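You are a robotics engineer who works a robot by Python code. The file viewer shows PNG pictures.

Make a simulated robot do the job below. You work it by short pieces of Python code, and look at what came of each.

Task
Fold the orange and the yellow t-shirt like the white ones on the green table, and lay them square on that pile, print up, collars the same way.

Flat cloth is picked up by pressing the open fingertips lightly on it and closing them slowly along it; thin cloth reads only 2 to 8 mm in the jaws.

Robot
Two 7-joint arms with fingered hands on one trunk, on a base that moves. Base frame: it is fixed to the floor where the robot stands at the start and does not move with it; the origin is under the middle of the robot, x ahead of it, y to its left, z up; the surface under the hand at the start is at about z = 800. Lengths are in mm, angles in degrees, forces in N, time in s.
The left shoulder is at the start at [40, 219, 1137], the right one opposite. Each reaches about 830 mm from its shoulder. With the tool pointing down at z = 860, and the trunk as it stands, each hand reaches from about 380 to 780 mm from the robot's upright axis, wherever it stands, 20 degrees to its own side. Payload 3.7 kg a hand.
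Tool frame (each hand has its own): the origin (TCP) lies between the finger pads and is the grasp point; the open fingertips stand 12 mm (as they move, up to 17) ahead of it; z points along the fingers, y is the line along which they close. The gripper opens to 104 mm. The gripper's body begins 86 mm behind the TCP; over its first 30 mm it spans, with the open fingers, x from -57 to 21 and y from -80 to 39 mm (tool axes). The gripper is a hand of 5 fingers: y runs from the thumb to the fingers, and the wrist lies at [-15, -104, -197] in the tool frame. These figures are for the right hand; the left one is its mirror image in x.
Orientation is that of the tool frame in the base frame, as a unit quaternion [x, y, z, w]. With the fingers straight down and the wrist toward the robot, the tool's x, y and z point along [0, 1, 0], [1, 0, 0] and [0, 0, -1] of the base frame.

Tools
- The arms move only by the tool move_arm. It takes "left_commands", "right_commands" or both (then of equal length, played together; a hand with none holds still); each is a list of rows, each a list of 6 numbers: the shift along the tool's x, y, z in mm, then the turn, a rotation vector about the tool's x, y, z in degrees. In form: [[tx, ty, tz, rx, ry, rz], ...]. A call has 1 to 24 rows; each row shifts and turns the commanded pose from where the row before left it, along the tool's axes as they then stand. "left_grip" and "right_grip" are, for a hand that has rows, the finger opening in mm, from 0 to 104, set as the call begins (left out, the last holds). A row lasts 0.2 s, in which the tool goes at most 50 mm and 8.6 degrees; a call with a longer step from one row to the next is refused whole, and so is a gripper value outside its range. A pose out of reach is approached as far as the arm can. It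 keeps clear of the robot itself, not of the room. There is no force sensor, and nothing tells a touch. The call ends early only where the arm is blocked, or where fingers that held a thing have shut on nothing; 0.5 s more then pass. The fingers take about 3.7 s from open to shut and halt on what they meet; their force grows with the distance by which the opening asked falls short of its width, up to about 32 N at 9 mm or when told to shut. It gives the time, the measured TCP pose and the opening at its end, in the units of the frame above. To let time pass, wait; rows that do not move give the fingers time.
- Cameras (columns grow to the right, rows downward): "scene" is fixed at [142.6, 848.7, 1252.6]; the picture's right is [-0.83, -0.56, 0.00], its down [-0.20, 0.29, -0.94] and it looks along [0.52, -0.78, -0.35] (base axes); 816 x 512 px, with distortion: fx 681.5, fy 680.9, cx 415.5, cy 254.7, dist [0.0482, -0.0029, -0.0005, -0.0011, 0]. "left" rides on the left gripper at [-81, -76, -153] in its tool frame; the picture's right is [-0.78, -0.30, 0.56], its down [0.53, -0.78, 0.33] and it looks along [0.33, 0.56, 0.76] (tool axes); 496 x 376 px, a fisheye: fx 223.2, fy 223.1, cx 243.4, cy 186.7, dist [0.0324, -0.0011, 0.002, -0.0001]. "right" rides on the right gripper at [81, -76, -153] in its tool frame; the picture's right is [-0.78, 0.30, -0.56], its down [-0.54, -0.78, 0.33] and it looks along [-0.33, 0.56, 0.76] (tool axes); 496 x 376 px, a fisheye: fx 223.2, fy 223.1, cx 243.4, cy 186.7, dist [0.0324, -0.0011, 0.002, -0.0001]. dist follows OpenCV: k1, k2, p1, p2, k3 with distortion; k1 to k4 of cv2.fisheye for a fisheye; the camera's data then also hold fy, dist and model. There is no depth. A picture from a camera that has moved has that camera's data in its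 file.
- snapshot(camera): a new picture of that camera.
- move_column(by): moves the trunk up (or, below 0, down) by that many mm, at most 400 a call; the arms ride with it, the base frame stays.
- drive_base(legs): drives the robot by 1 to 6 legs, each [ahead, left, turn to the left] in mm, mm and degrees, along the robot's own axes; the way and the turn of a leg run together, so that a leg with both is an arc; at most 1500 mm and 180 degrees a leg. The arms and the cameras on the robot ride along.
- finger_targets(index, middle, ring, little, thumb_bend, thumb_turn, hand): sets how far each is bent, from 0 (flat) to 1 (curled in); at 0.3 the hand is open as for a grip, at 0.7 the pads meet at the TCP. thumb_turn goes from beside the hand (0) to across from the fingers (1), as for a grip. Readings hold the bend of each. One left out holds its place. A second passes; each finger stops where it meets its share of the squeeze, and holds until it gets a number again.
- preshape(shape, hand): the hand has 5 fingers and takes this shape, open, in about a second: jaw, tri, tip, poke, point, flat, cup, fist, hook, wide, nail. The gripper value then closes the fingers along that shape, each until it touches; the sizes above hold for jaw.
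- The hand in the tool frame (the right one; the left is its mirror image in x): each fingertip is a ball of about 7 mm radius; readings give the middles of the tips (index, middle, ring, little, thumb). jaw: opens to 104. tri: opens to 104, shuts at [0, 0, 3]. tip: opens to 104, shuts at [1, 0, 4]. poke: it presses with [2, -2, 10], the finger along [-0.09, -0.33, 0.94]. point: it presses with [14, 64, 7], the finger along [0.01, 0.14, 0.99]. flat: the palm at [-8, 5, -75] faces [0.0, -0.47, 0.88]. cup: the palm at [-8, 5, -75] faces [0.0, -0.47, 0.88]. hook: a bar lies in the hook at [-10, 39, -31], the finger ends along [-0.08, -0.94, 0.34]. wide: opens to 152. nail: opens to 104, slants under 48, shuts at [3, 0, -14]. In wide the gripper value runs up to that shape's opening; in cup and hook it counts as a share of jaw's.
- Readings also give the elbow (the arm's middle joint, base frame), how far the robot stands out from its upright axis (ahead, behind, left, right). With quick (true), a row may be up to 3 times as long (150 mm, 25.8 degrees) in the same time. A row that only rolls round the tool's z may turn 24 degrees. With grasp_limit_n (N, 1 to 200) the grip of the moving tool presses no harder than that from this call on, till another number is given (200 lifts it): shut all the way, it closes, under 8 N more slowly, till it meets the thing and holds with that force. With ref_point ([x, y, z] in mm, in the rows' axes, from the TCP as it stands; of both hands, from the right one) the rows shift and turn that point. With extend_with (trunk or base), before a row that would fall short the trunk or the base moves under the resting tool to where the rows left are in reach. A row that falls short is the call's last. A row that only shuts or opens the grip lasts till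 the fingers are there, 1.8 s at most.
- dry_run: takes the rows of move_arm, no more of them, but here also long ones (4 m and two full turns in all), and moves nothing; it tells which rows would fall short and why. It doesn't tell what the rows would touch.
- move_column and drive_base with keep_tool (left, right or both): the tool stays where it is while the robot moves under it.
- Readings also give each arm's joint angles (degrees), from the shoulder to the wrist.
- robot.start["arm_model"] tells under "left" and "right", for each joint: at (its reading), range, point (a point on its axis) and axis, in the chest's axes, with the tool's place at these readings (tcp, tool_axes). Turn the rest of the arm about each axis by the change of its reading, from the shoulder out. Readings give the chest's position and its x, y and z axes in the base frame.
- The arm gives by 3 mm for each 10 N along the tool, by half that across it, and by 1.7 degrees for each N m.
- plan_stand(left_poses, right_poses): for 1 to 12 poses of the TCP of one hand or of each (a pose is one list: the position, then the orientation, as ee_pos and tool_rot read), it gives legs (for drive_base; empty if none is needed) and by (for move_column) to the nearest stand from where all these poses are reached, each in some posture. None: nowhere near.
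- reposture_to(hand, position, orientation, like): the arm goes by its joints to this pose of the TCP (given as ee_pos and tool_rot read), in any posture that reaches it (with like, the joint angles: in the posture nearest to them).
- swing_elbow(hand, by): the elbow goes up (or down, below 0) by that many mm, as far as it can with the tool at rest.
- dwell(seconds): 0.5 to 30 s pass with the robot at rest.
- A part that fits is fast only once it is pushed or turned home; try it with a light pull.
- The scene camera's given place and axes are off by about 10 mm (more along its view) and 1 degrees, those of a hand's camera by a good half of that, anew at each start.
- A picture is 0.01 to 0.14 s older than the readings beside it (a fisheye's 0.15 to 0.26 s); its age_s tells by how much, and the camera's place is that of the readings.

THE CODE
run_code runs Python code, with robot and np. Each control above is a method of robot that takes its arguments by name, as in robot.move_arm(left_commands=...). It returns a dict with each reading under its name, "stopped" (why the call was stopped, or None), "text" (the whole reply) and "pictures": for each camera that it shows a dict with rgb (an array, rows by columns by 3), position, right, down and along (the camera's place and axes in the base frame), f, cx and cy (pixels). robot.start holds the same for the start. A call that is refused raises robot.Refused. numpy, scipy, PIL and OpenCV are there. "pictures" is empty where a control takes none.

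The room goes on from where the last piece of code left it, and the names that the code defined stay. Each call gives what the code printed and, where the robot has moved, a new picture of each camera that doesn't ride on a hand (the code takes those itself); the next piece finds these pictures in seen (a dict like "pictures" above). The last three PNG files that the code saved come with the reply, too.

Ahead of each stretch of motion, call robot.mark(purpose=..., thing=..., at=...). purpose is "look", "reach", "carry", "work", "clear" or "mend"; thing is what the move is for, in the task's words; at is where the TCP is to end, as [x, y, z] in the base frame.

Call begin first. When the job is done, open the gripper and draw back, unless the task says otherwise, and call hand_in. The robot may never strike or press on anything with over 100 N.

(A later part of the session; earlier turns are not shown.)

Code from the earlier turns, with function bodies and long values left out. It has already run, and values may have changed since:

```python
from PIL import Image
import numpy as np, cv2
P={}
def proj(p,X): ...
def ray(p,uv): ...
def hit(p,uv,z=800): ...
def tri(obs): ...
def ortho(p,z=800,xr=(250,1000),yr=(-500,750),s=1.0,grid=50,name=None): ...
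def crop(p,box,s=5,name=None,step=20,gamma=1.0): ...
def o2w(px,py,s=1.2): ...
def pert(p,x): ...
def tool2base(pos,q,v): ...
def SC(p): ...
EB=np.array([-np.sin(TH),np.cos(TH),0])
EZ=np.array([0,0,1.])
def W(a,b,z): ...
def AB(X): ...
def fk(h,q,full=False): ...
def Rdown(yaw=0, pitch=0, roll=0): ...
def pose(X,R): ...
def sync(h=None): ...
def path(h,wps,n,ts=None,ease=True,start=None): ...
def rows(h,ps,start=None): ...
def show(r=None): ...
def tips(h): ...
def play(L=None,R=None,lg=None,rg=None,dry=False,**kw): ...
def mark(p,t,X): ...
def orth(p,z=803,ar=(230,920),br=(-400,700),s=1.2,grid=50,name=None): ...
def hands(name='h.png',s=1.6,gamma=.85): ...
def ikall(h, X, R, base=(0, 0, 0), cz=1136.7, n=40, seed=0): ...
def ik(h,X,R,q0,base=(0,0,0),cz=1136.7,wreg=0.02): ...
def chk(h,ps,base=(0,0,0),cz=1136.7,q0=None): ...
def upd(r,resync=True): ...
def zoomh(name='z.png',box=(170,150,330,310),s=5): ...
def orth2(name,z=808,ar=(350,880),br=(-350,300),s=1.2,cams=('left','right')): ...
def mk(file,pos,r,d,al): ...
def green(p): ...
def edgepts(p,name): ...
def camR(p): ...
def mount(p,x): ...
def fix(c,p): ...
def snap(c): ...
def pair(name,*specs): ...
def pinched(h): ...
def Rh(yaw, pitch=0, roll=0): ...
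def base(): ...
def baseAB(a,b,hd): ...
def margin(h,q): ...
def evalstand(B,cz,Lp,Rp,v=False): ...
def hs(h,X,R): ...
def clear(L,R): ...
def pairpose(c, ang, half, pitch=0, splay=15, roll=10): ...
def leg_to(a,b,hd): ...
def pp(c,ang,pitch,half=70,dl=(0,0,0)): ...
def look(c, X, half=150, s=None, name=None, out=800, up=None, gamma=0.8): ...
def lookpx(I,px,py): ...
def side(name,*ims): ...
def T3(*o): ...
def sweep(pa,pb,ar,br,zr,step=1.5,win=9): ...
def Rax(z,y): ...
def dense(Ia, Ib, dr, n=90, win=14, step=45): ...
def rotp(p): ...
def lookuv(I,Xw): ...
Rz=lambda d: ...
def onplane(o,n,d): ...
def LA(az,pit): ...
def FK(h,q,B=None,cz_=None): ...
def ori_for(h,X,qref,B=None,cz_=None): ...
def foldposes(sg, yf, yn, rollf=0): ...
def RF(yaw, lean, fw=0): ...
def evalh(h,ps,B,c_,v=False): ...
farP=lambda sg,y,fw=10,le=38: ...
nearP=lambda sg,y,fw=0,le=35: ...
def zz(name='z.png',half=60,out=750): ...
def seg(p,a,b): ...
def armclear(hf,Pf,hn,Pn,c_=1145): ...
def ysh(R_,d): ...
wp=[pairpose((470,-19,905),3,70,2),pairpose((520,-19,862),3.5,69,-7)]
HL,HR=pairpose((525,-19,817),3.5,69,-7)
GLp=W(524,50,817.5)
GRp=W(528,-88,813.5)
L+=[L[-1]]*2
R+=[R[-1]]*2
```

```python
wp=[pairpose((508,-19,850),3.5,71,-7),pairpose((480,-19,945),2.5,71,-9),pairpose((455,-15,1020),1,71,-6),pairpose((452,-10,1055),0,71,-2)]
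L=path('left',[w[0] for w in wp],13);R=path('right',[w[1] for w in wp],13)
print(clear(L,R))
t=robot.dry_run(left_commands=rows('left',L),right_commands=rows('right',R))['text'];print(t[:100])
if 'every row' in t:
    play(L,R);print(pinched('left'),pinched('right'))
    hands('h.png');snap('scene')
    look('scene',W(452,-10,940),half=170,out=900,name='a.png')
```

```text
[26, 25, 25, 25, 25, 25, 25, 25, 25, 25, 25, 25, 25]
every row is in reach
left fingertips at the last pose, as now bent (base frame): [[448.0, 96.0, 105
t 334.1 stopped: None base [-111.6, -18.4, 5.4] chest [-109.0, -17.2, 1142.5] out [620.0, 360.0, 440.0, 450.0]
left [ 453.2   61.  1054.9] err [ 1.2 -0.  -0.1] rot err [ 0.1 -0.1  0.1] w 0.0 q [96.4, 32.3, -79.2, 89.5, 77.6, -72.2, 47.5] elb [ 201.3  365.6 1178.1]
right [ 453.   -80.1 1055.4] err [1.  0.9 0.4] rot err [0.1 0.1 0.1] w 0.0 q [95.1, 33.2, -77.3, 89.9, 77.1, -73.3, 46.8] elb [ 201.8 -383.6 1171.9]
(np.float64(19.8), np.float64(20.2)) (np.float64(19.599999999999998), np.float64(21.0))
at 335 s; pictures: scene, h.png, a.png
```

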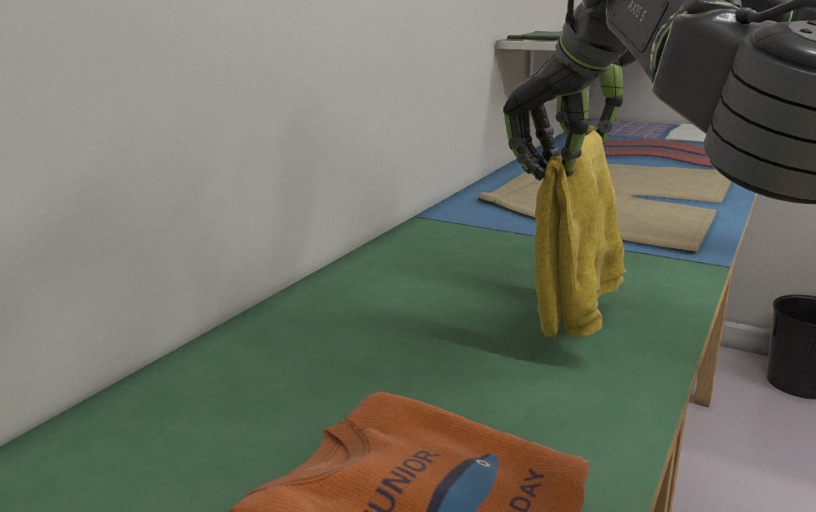

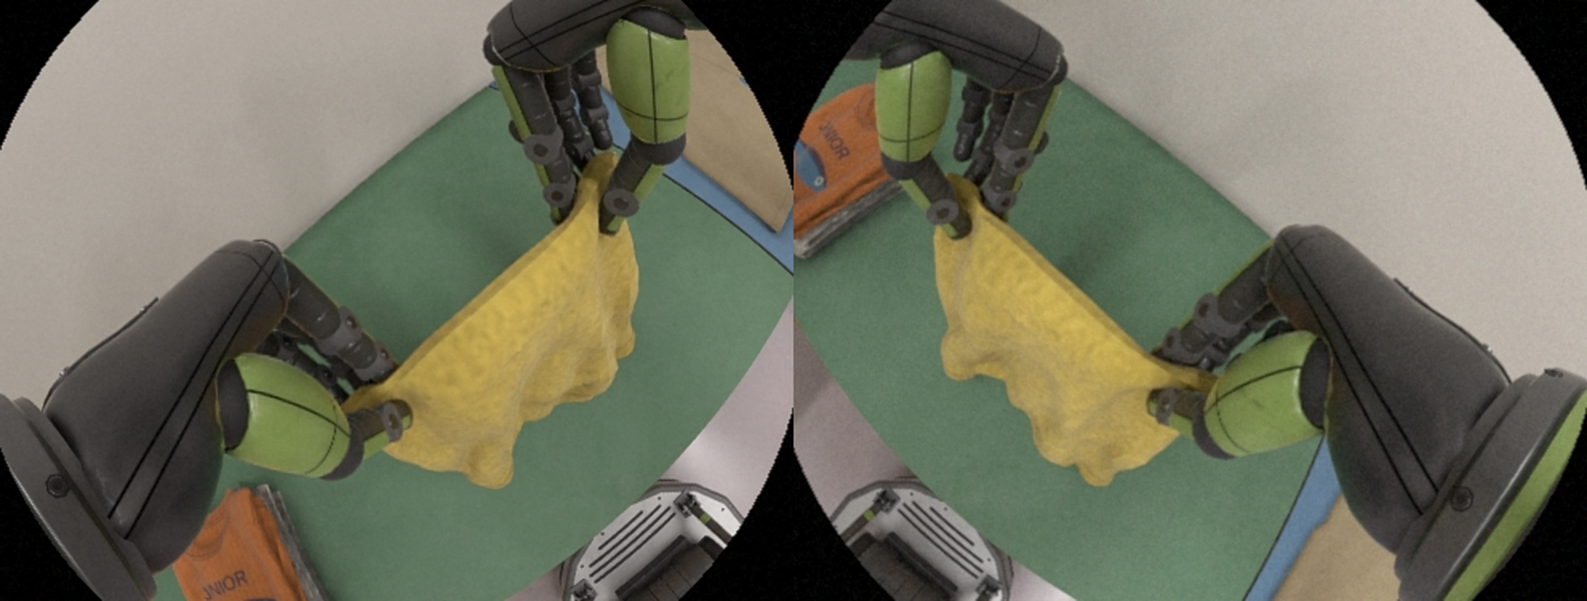

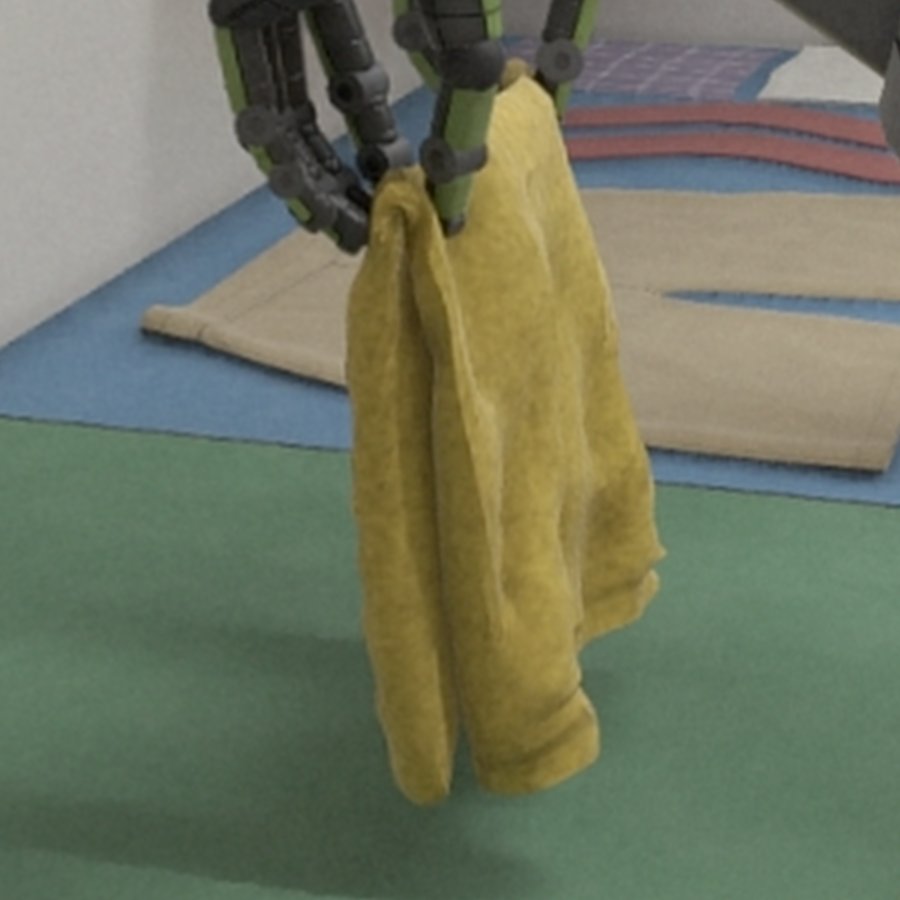

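```python
A=look('scene',W(452,-10,940),half=170,out=900)
for nm,px,b in [('shoulder',(420,803),80),('hem L',(520,793),75),('hem mid',(597,755),35),('hem R',(650,610),-95)]:
    print(nm,AB(onplane(lookpx(A,*px),EB,b)))
upd(robot.move_column(by=87))
lg=leg_to(-45,175,15);print(lg)
r=robot.drive_base(legs=[lg]);upd(r);print(AB(np.array(list(base()[:2])+[0])),pinched('left'),pinched('right'))
hands('h.png');snap('scene')
orth2('o.png',z=868,ar=(250,700),br=(250,650),s=1.9,cams=('left','right'))
```

```text
shoulder [436.7  80.  838.1]
hem L [401.2  75.  844.8]
hem mid [382.5  35.  843.1]
hem R [390.  -95.  846.4]
t 337.2 stopped: None base [-111.5, -18.4, 5.4] chest [-107.7, -17.1, 1233.2] out [620.0, 290.0, 440.0, 450.0]
left [ 454.3   61.2 1140.8] err [0. 0. 0.] rot err [0. 0. 0.] w 0.0 q [95.5, 32.4, -78.7, 89.9, 76.9, -72.2, 47.6] elb [ 202.3  366.4 1264.9]
right [ 453.3  -80.4 1140.7] err [0. 0. 0.] rot err [0. 0. 0.] w 0.0 q [94.9, 33.5, -77.9, 90.5, 77.0, -72.7, 47.2] elb [ 201.6 -384.3 1262. ]
[91.75970942882569, 173.24622215666938, 14.700000000000001]
t 339.8 stopped: None base [-59.4, 170.7, 19.8] chest [-56.4, 172.9, 1233.3] out [620.0, 290.0, 440.0, 450.0]
left [ 486.3  385.3 1140.8] err [0. 0. 0.] rot err [0. 0. 0.] w 0.0 q [95.5, 32.4, -78.7, 89.9, 77.0, -72.2, 47.6] elb [ 165.3  615.7 1264.9]
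right [ 521.2  249.1 1141. ] err [0. 0. 0.] rot err [0. 0. 0.] w 0.0 q [95.0, 33.5, -77.9, 90.6, 76.7, -72.7, 47.4] elb [ 354.5 -110.9 1262.1]
[-44.  175.3   0. ] (np.float64(19.6), np.float64(20.0)) (np.float64(19.7), np.float64(20.6))
at 342 s; pictures: scene, h.png, o.png
```

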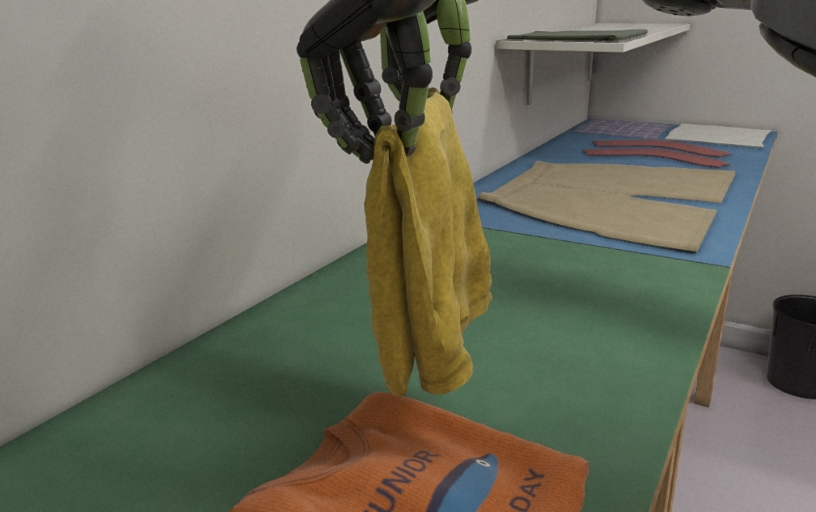

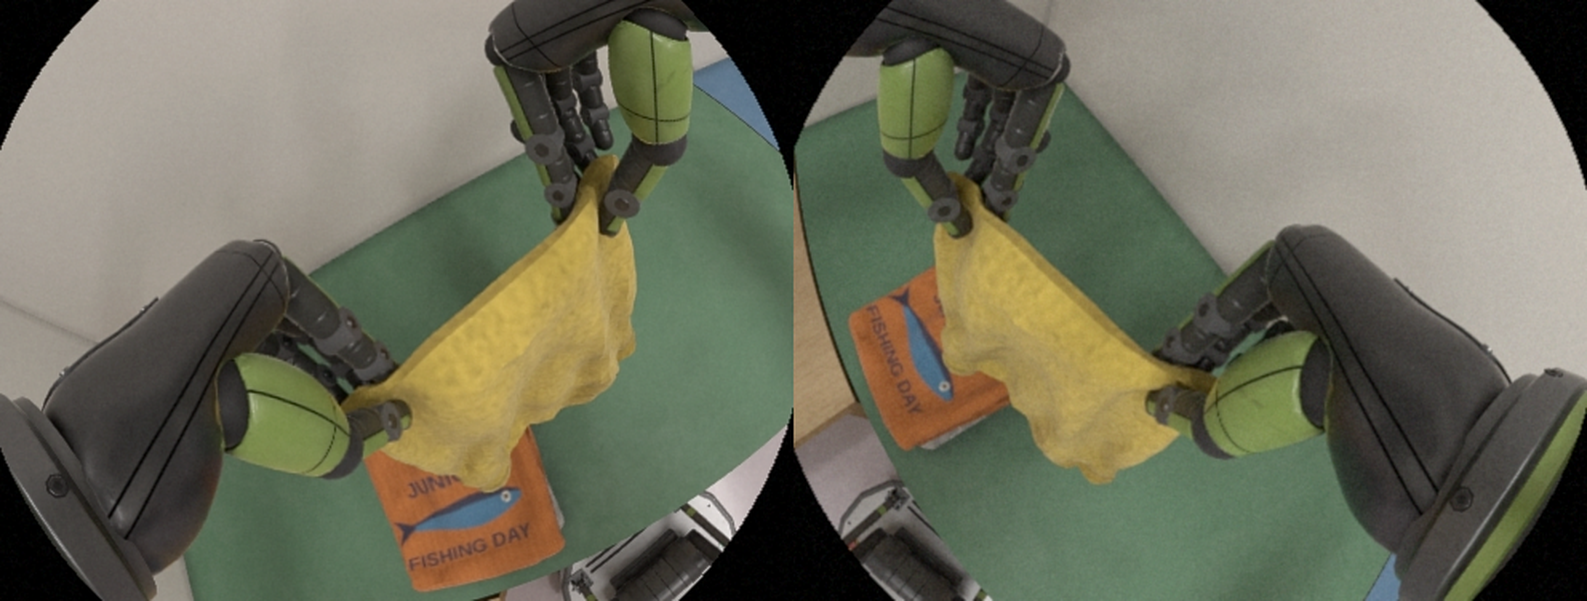

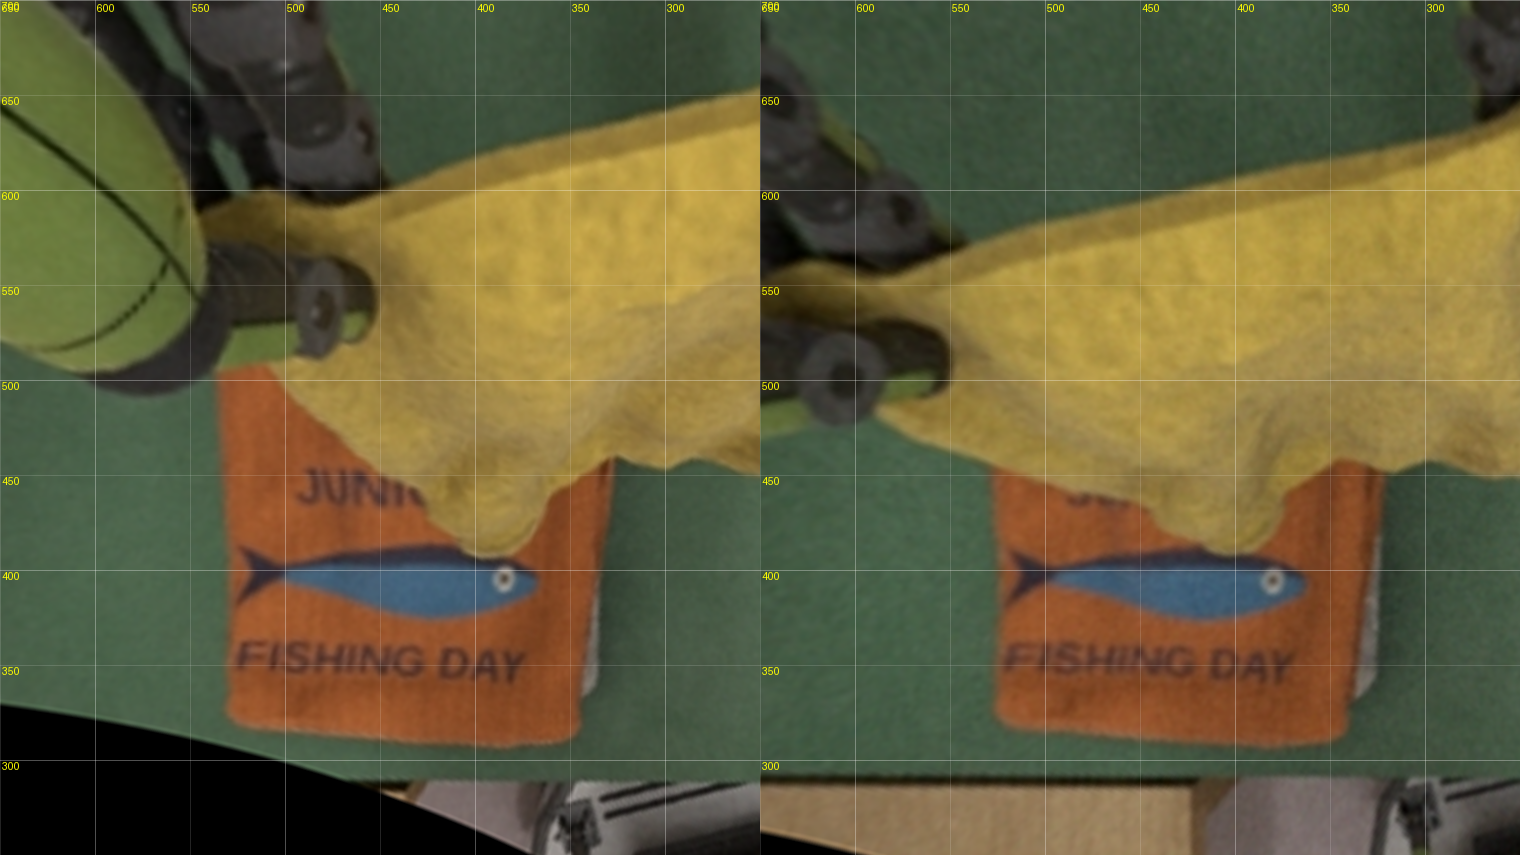

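```python
wp=[pp((585,400,1140),5,4,71),pp((626,430,1110),0,10,71),pp((626,430,1064),0,11,71,(0,0,3))]
ts=[.42,.75,1]
L=path('left',[w[0] for w in wp],12,ts=ts);R=path('right',[w[1] for w in wp],12,ts=ts)
wp2=[pp((540,430,1072),0,13,71),pp((480,430,1035),0,17,71),pp((410,430,970),0,22,71),pp((362,430,927),0,27,71),pp((332,430,902),0,30,71)]
print(clear(L,R))
t=robot.dry_run(left_commands=rows('left',L+[w[0] for w in wp2]),right_commands=rows('right',R+[w[1] for w in wp2]))['text'];print(t[:300])
if 'every row' in t:
    mark('carry','yellow t-shirt, onto the pile',W(332,501,902))
    play(L,R);print(pinched('left'),pinched('right'))
    hands('h.png');snap('scene')
    orth2('o.png',z=862,ar=(400,750),br=(250,650),s=1.9,cams=('left','right'))
```

```text
[24, 24, 25, 25, 25, 25, 25, 25, 25, 25, 25, 25]
every row is in reach
left fingertips at the last pose, as now bent (base frame): [[289.0, 522.0, 900.0], [294.0, 537.0, 900.0], [293.0, 554.0, 901.0], [292.0, 570.0, 913.0], [274.0, 530.0, 892.0]]
right fingertips at the last pose, as now bent (base frame): [[298.0, 395.0, 900.0], [307.0, 378.0, 89
t 345.2 stopped: None base [-59.5, 170.6, 19.8] chest [-56.2, 172.5, 1233.5] out [780.0, 290.0, 380.0, 320.0]
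left [ 625.4  499.1 1065.6] err [-0.6 -1.9  0.1] rot err [ 0.1  0.3 -0.1] w 0.0 q [84.3, 20.4, -69.9, 39.6, 91.5, -52.6, -16.6] elb [ 206.   564.1 1211.1]
right [ 625.2  357.8 1063.3] err [-0.8 -1.2  0.8] rot err [ 0.1  0.2 -0. ] w 0.0 q [88.8, 9.8, -87.0, 61.7, 50.7, -58.8, 63.3] elb [ 363.1   19.7 1229.1]
(np.float64(19.1), np.float64(18.8)) (np.float64(18.9), np.float64(20.1))
at 346 s; pictures: scene, h.png, o.png
```

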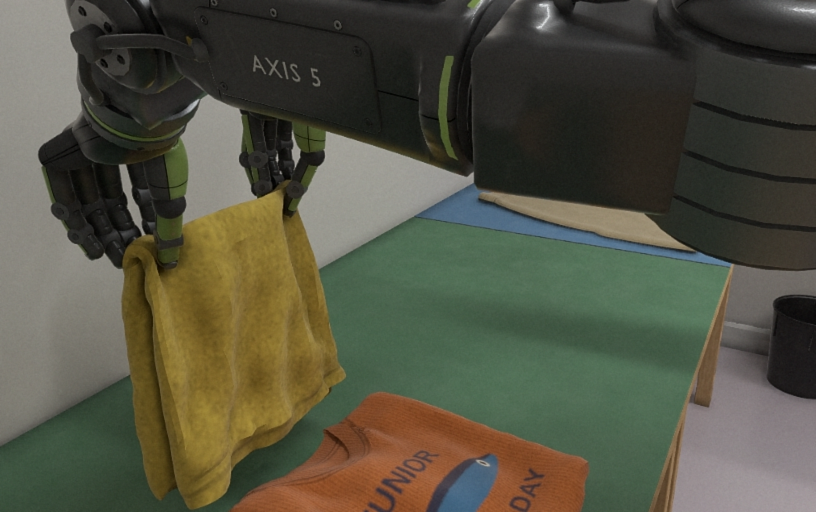

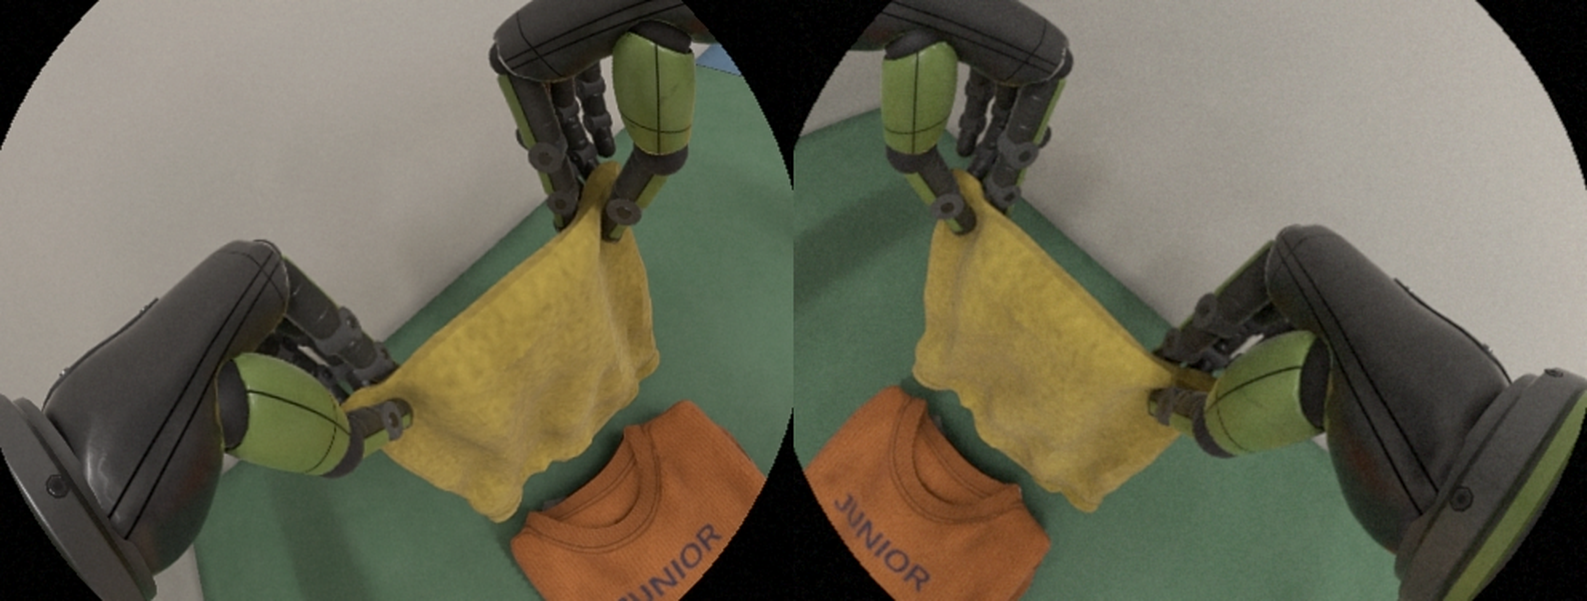

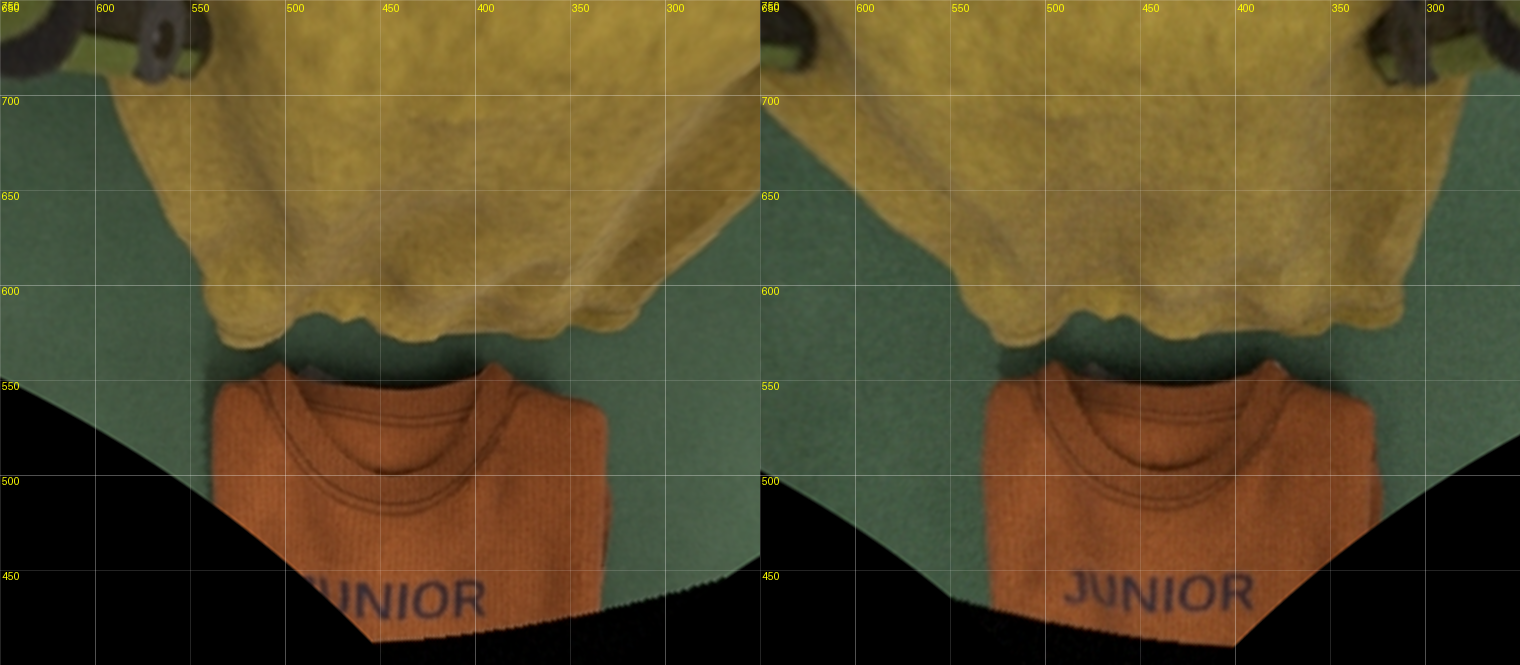

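```python
wp=[pp((575,435,1065),0,12,71,(0,0,3)),pp((530,435,1063),0,14,71,(0,0,3)),pp((482,435,1033),0,17,71,(0,0,3))]
L=path('left',[w[0] for w in wp],10);R=path('right',[w[1] for w in wp],10)
play(L,R);print(pinched('left'),pinched('right'))
hands('h.png')
```

```text
t 348.6 stopped: None base [-59.5, 170.6, 19.8] chest [-58.1, 172.8, 1233.0] out [640.0, 290.0, 540.0, 330.0]
left [ 482.1  504.5 1034.8] err [ 0.1 -1.5  0.3] rot err [-0.2  0.1  0.1] w 0.0 q [72.9, 53.5, -73.2, 95.1, 75.2, -40.3, 12.8] elb [  65.  682. 1179.]
right [ 480.7  363.  1032.4] err [-1.3 -1.   0.9] rot err [ 0.2  0.1 -0.2] w 0.0 q [86.6, 14.4, -93.7, 98.8, 32.2, -78.3, 93.1] elb [ 365.    -5.5 1212.9]
(np.float64(19.1), np.float64(19.3)) (np.float64(18.9), np.float64(20.5))
at 349 s; pictures: scene, h.png
```

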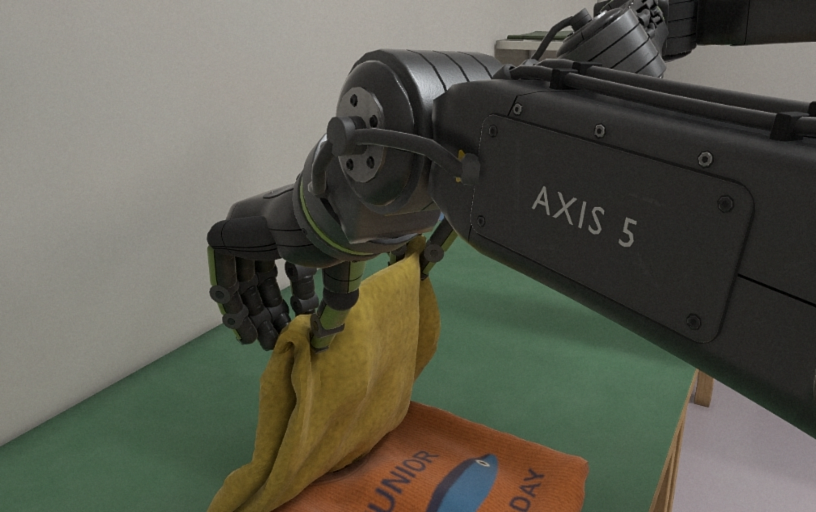

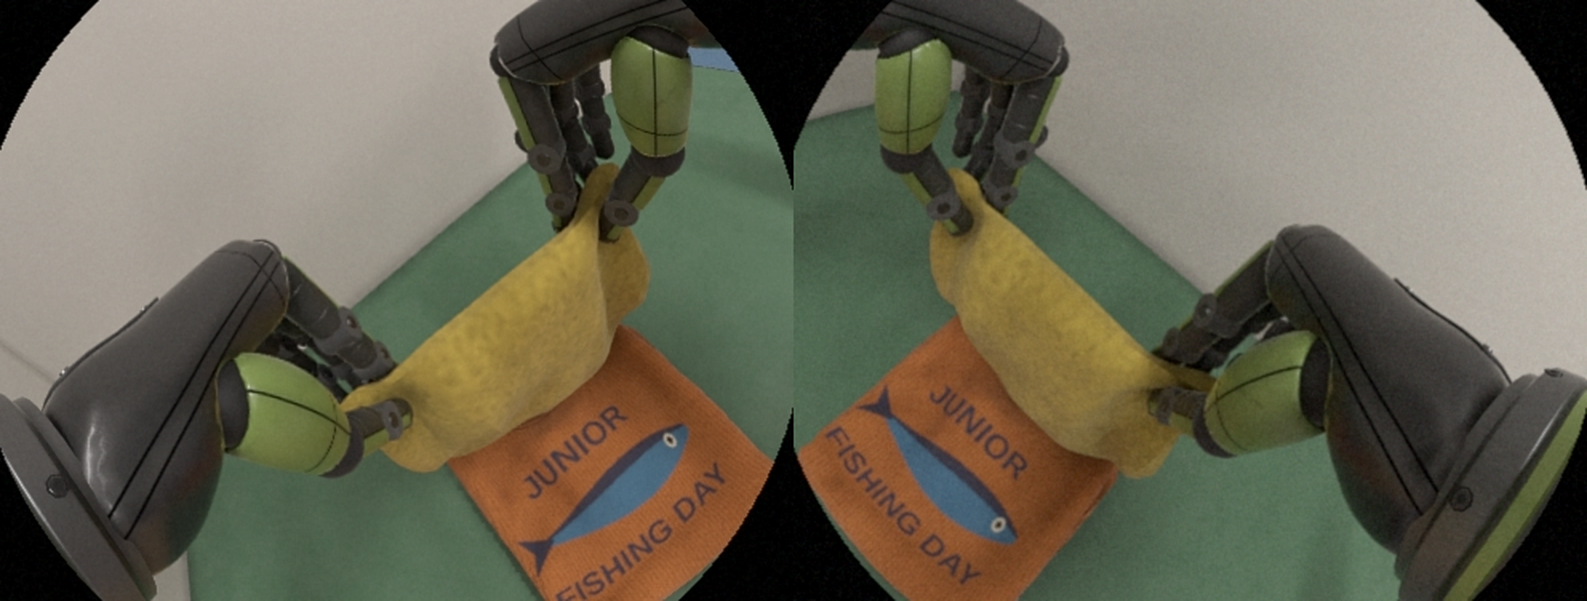

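```python
wp=[pp((412,435,972),0,22,71,(0,0,3)),pp((368,435,930),0,28,71,(0,0,3)),pp((345,435,910),0,32,71,(0,0,3))]
L=path('left',[w[0] for w in wp],11);R=path('right',[w[1] for w in wp],11)
print(clear(L,R))
t=robot.dry_run(left_commands=rows('left',L),right_commands=rows('right',R))['text'];print(t[:100])
if 'every row' in t:
    play(L,R);print(pinched('left'),pinched('right'))
    hands('h.png');snap('scene')
    orth2('o.png',z=885,ar=(250,650),br=(250,650),s=1.9,cams=('left','right'))
```

```text
[25, 25, 25, 25, 25, 25, 25, 25, 25, 25, 25]
every row is in reach
left fingertips at the last pose, as now bent (base frame): [[302.0, 528.0, 91
t 351.4 stopped: None base [-59.5, 170.6, 19.8] chest [-59.5, 172.7, 1233.7] out [500.0, 290.0, 590.0, 280.0]
left [345.1 504.3 912.7] err [ 0.1 -1.7  1.2] rot err [ 0.2 -0.  -0. ] w 0.0 q [15.5, 68.6, -45.5, 116.3, 11.6, -11.5, 49.4] elb [ -90.1  689.6 1113.9]
right [344.1 362.7 909.3] err [-0.9 -1.3  0.8] rot err [ 0.1 -0.1 -0.1] w 0.0 q [69.8, 0.8, -115.0, 107.3, 0.0, -102.9, 114.7] elb [ 330.7   60.8 1117. ]
(np.float64(19.1), np.float64(19.3)) (np.float64(18.9), np.float64(20.5))
at 354 s; pictures: scene, h.png, o.png
```

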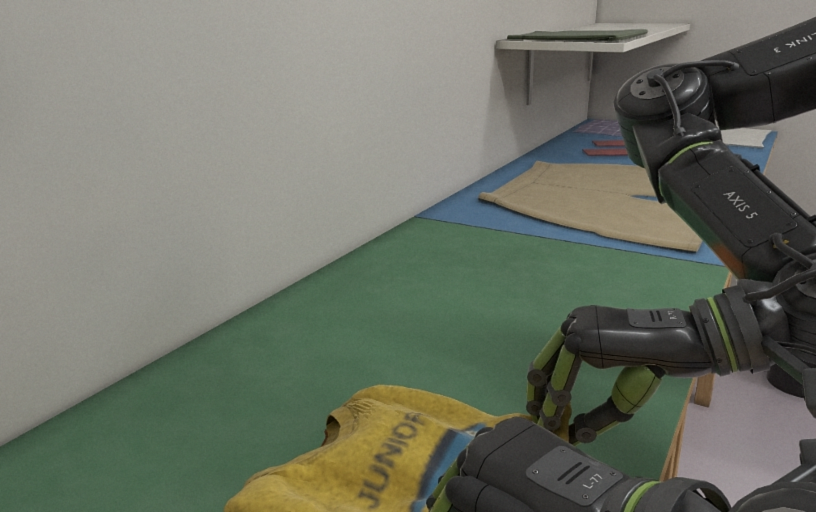

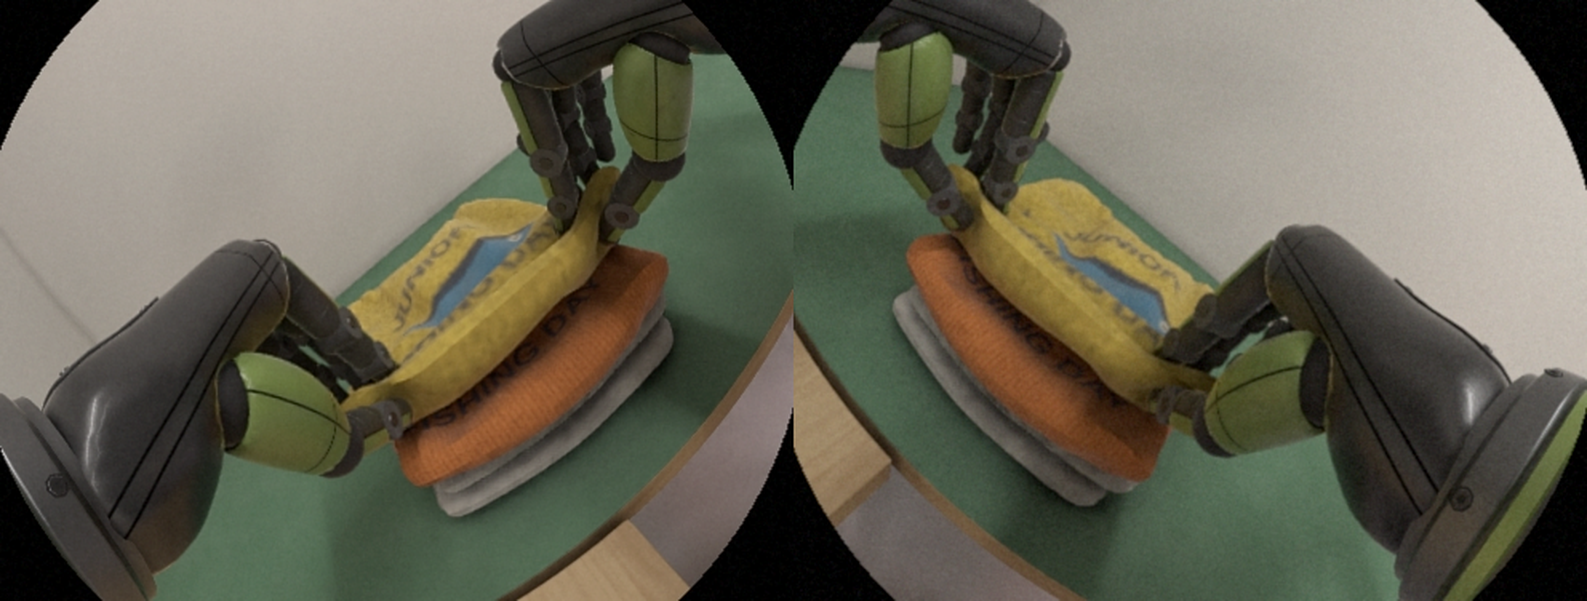

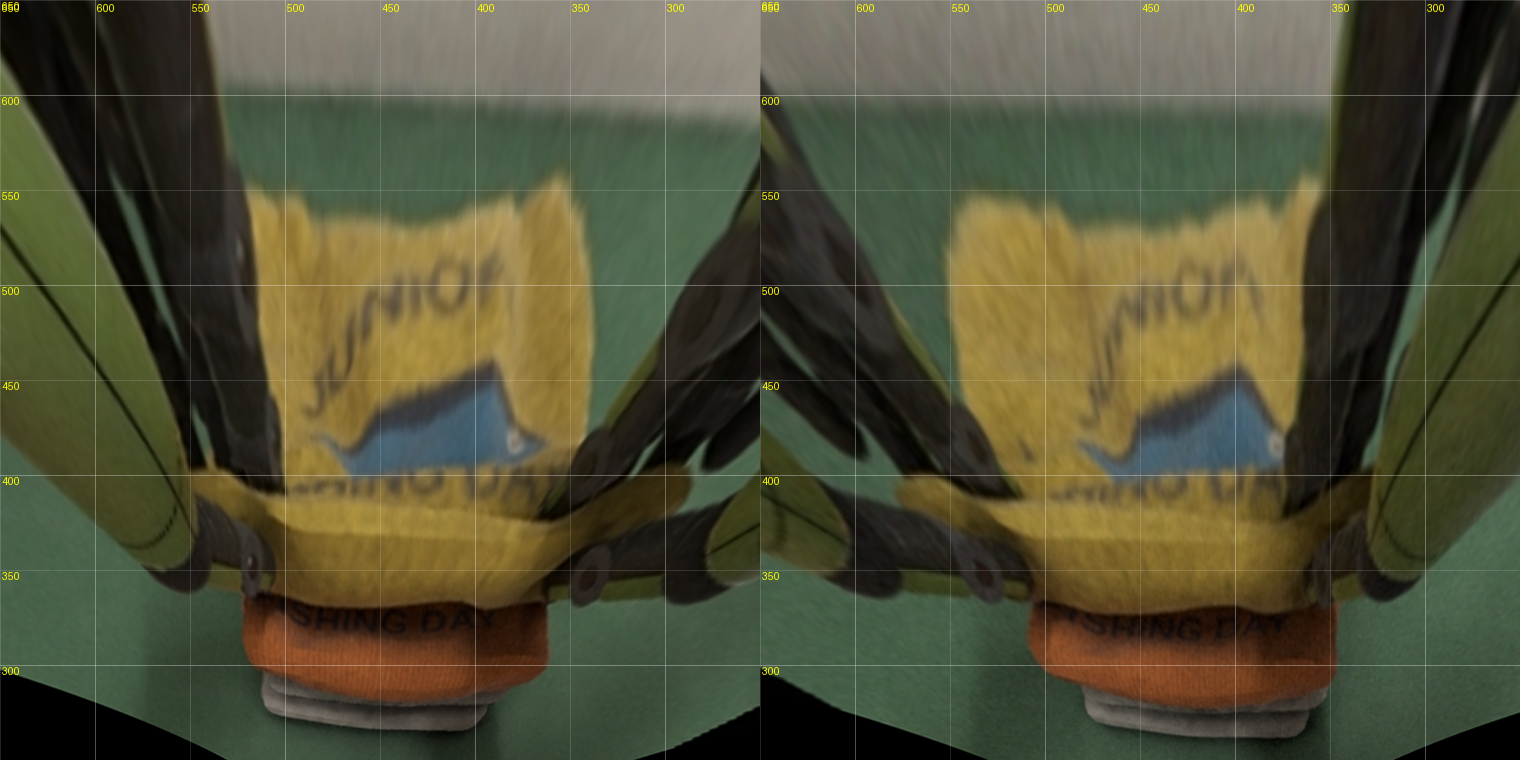

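```python
a=orth(P['scene'],z=880,ar=(380,620),br=(290,580),s=2.6);b=orth(P['scene'],z=870,ar=(380,620),br=(290,580),s=2.6);side('o.png',a,b)
Image.fromarray(P['scene']['rgb']).crop((200,360,500,512)).resize((1500,760),Image.LANCZOS).save('s.png')
C=W(480,432,885)
Bl=look('left',C,half=130,out=800,up=EZ);Br=look('right',C,half=130,out=800,up=EZ);side('ab.png',Bl,Br)
```

```text
at 354 s; pictures: o.png, s.png, ab.png
```

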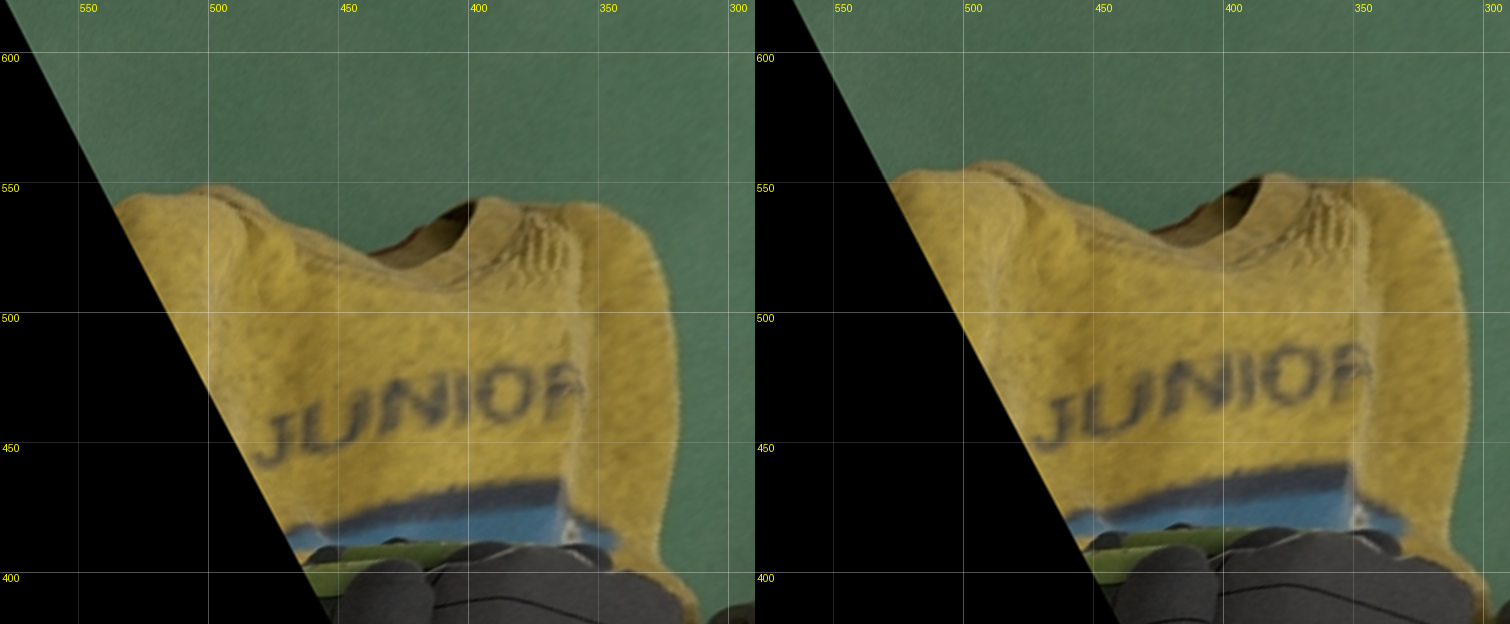

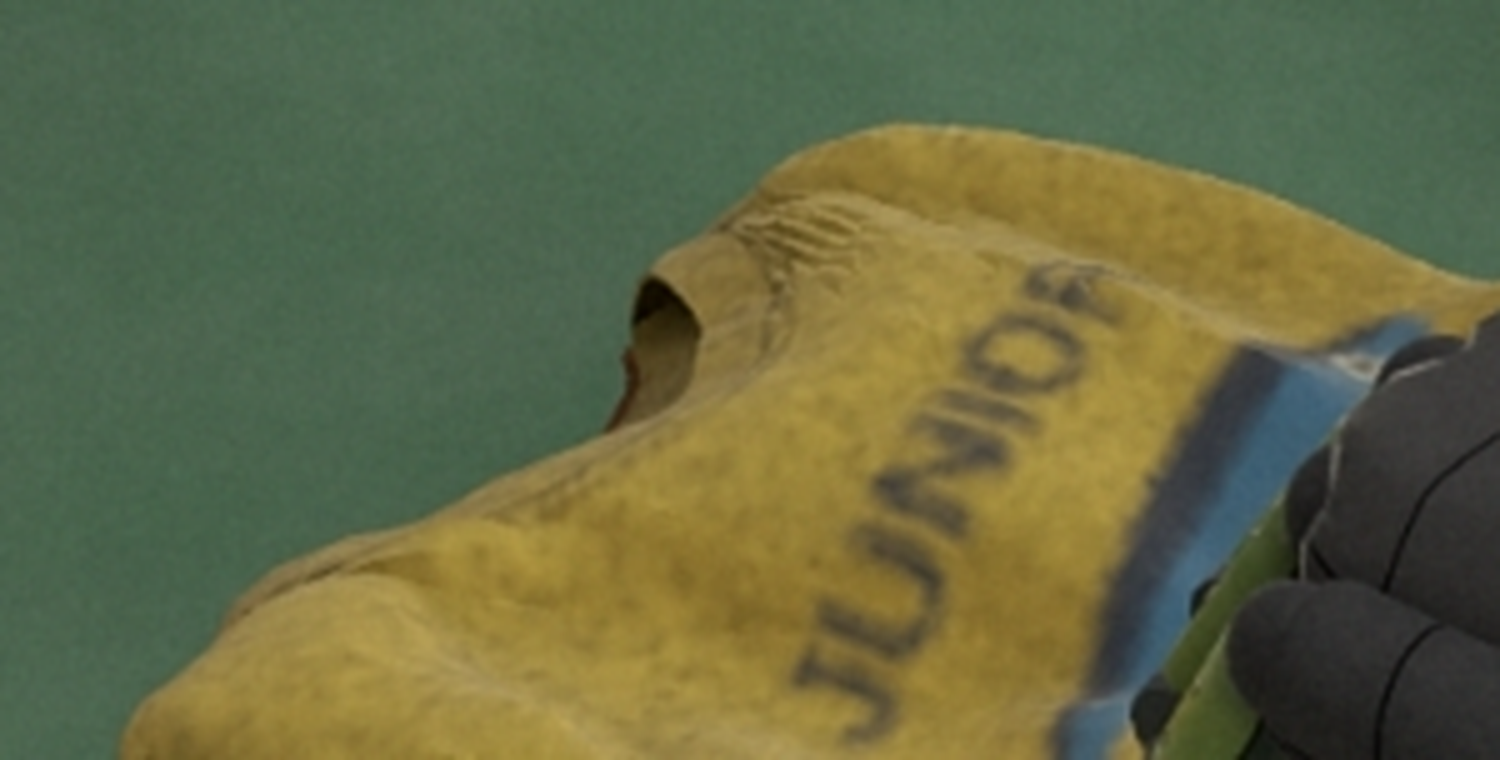

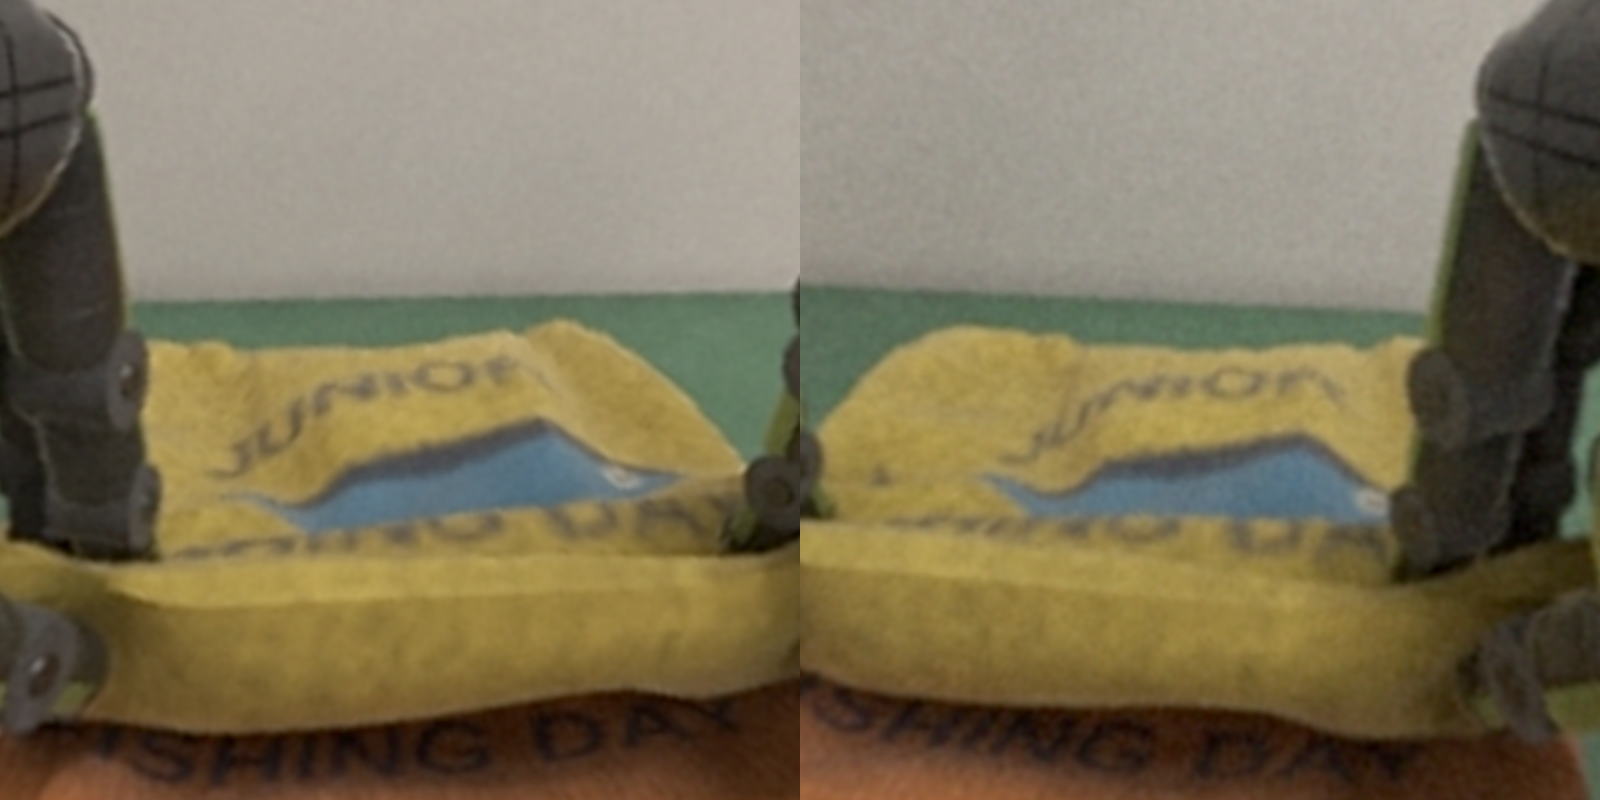

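```python
w0=pp((335,435,901),0,37,71,(0,0,3))
L=path('left',[w0[0]],3);R=path('right',[w0[1]],3)
w1=pp((333,435,905),0,37,71,(0,0,3))
L1=path('left',[w1[0]],4,ease=False,start=L[-1]);R1=path('right',[w1[1]],4,ease=False,start=R[-1])
wl=pp((315,435,925),0,35,73);wm=pp((318,435,975),0,22,80)
L1+=path('left',[wl[0],wm[0],(W(420,545,1070),Rh(-10,5,-5))],12,ts=[.24,.52,1],start=L1[-1])
R1+=path('right',[wl[1],wm[1],(W(420,285,1070),Rh(15,5,5))],12,ts=[.24,.52,1],start=R1[-1])
print(clear(L+L1,R+R1))
t=robot.dry_run(left_commands=rows('left',L+L1),right_commands=rows('right',R+R1))['text'];print(t[:400])
if 'every row' in t:
    play(L,R)
    mark('clear','yellow t-shirt on the pile',W(420,545,1070))
    play(L1[:9],R1[:9],lg=44,rg=44)
    hands('h.png')
```

```text
[25, 25, 25, 25, 25, 25, 25, 26, 27, 29, 32, 36, 42, 46, 55, 68, 86, 102, 111]
every row is in reach
left fingertips at the last pose, as now bent (base frame): [[373.0, 574.0, 1067.0], [375.0, 590.0, 1065.0], [372.0, 606.0, 1067.0], [374.0, 622.0, 1079.0], [354.0, 579.0, 1066.0]]
right fingertips at the last pose, as now bent (base frame): [[391.0, 329.0, 1067.0], [399.0, 311.0, 1064.0], [402.0, 294.0, 1067.0], [408.0, 279.0, 1079.0], [376.0, 315.0, 1065.0]]
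t 357.8 stopped: None base [-59.5, 170.6, 19.8] chest [-60.0, 172.7, 1232.8] out [480.0, 290.0, 580.0, 280.0]
left [334.4 505.  902.4] err [-0.6 -1.  -0.1] rot err [-0.   0.2 -0.2] w 0.0 q [0.1, 64.0, -31.5, 115.4, 2.7, -6.2, 49.9] elb [-117.7  672.  1085.1]
right [334.3 362.6 900.2] err [-0.7 -1.4  0.7] rot err [ 0.1  0.2 -0.2] w 0.0 q [66.0, -0.9, -117.1, 105.4, -6.8, -106.7, 113.5] elb [ 319.3   67.9 1096. ]
t 360.5 stopped: None base [-59.4, 170.6, 19.8] chest [-59.8, 172.5, 1233.1] out [490.0, 290.0, 600.0, 290.0]
left [315.9 510.3 954.6] err [-0.4 -1.   0.6] rot err [-0.1  0.1  0. ] w 44.5 q [22.9, 79.6, -49.6, 125.1, 27.5, -15.6, 45.3] elb [-102.8  705.9 1171.9]
right [315.8 356.6 954.8] err [-0.5 -1.8  0.5] rot err [-0.1  0.   0.3] w 44.5 q [58.0, 4.8, -96.2, 116.8, -6.3, -108.4, 94.3] elb [ 310.2   34.7 1062.8]
at 360 s; pictures: scene, h.png
```

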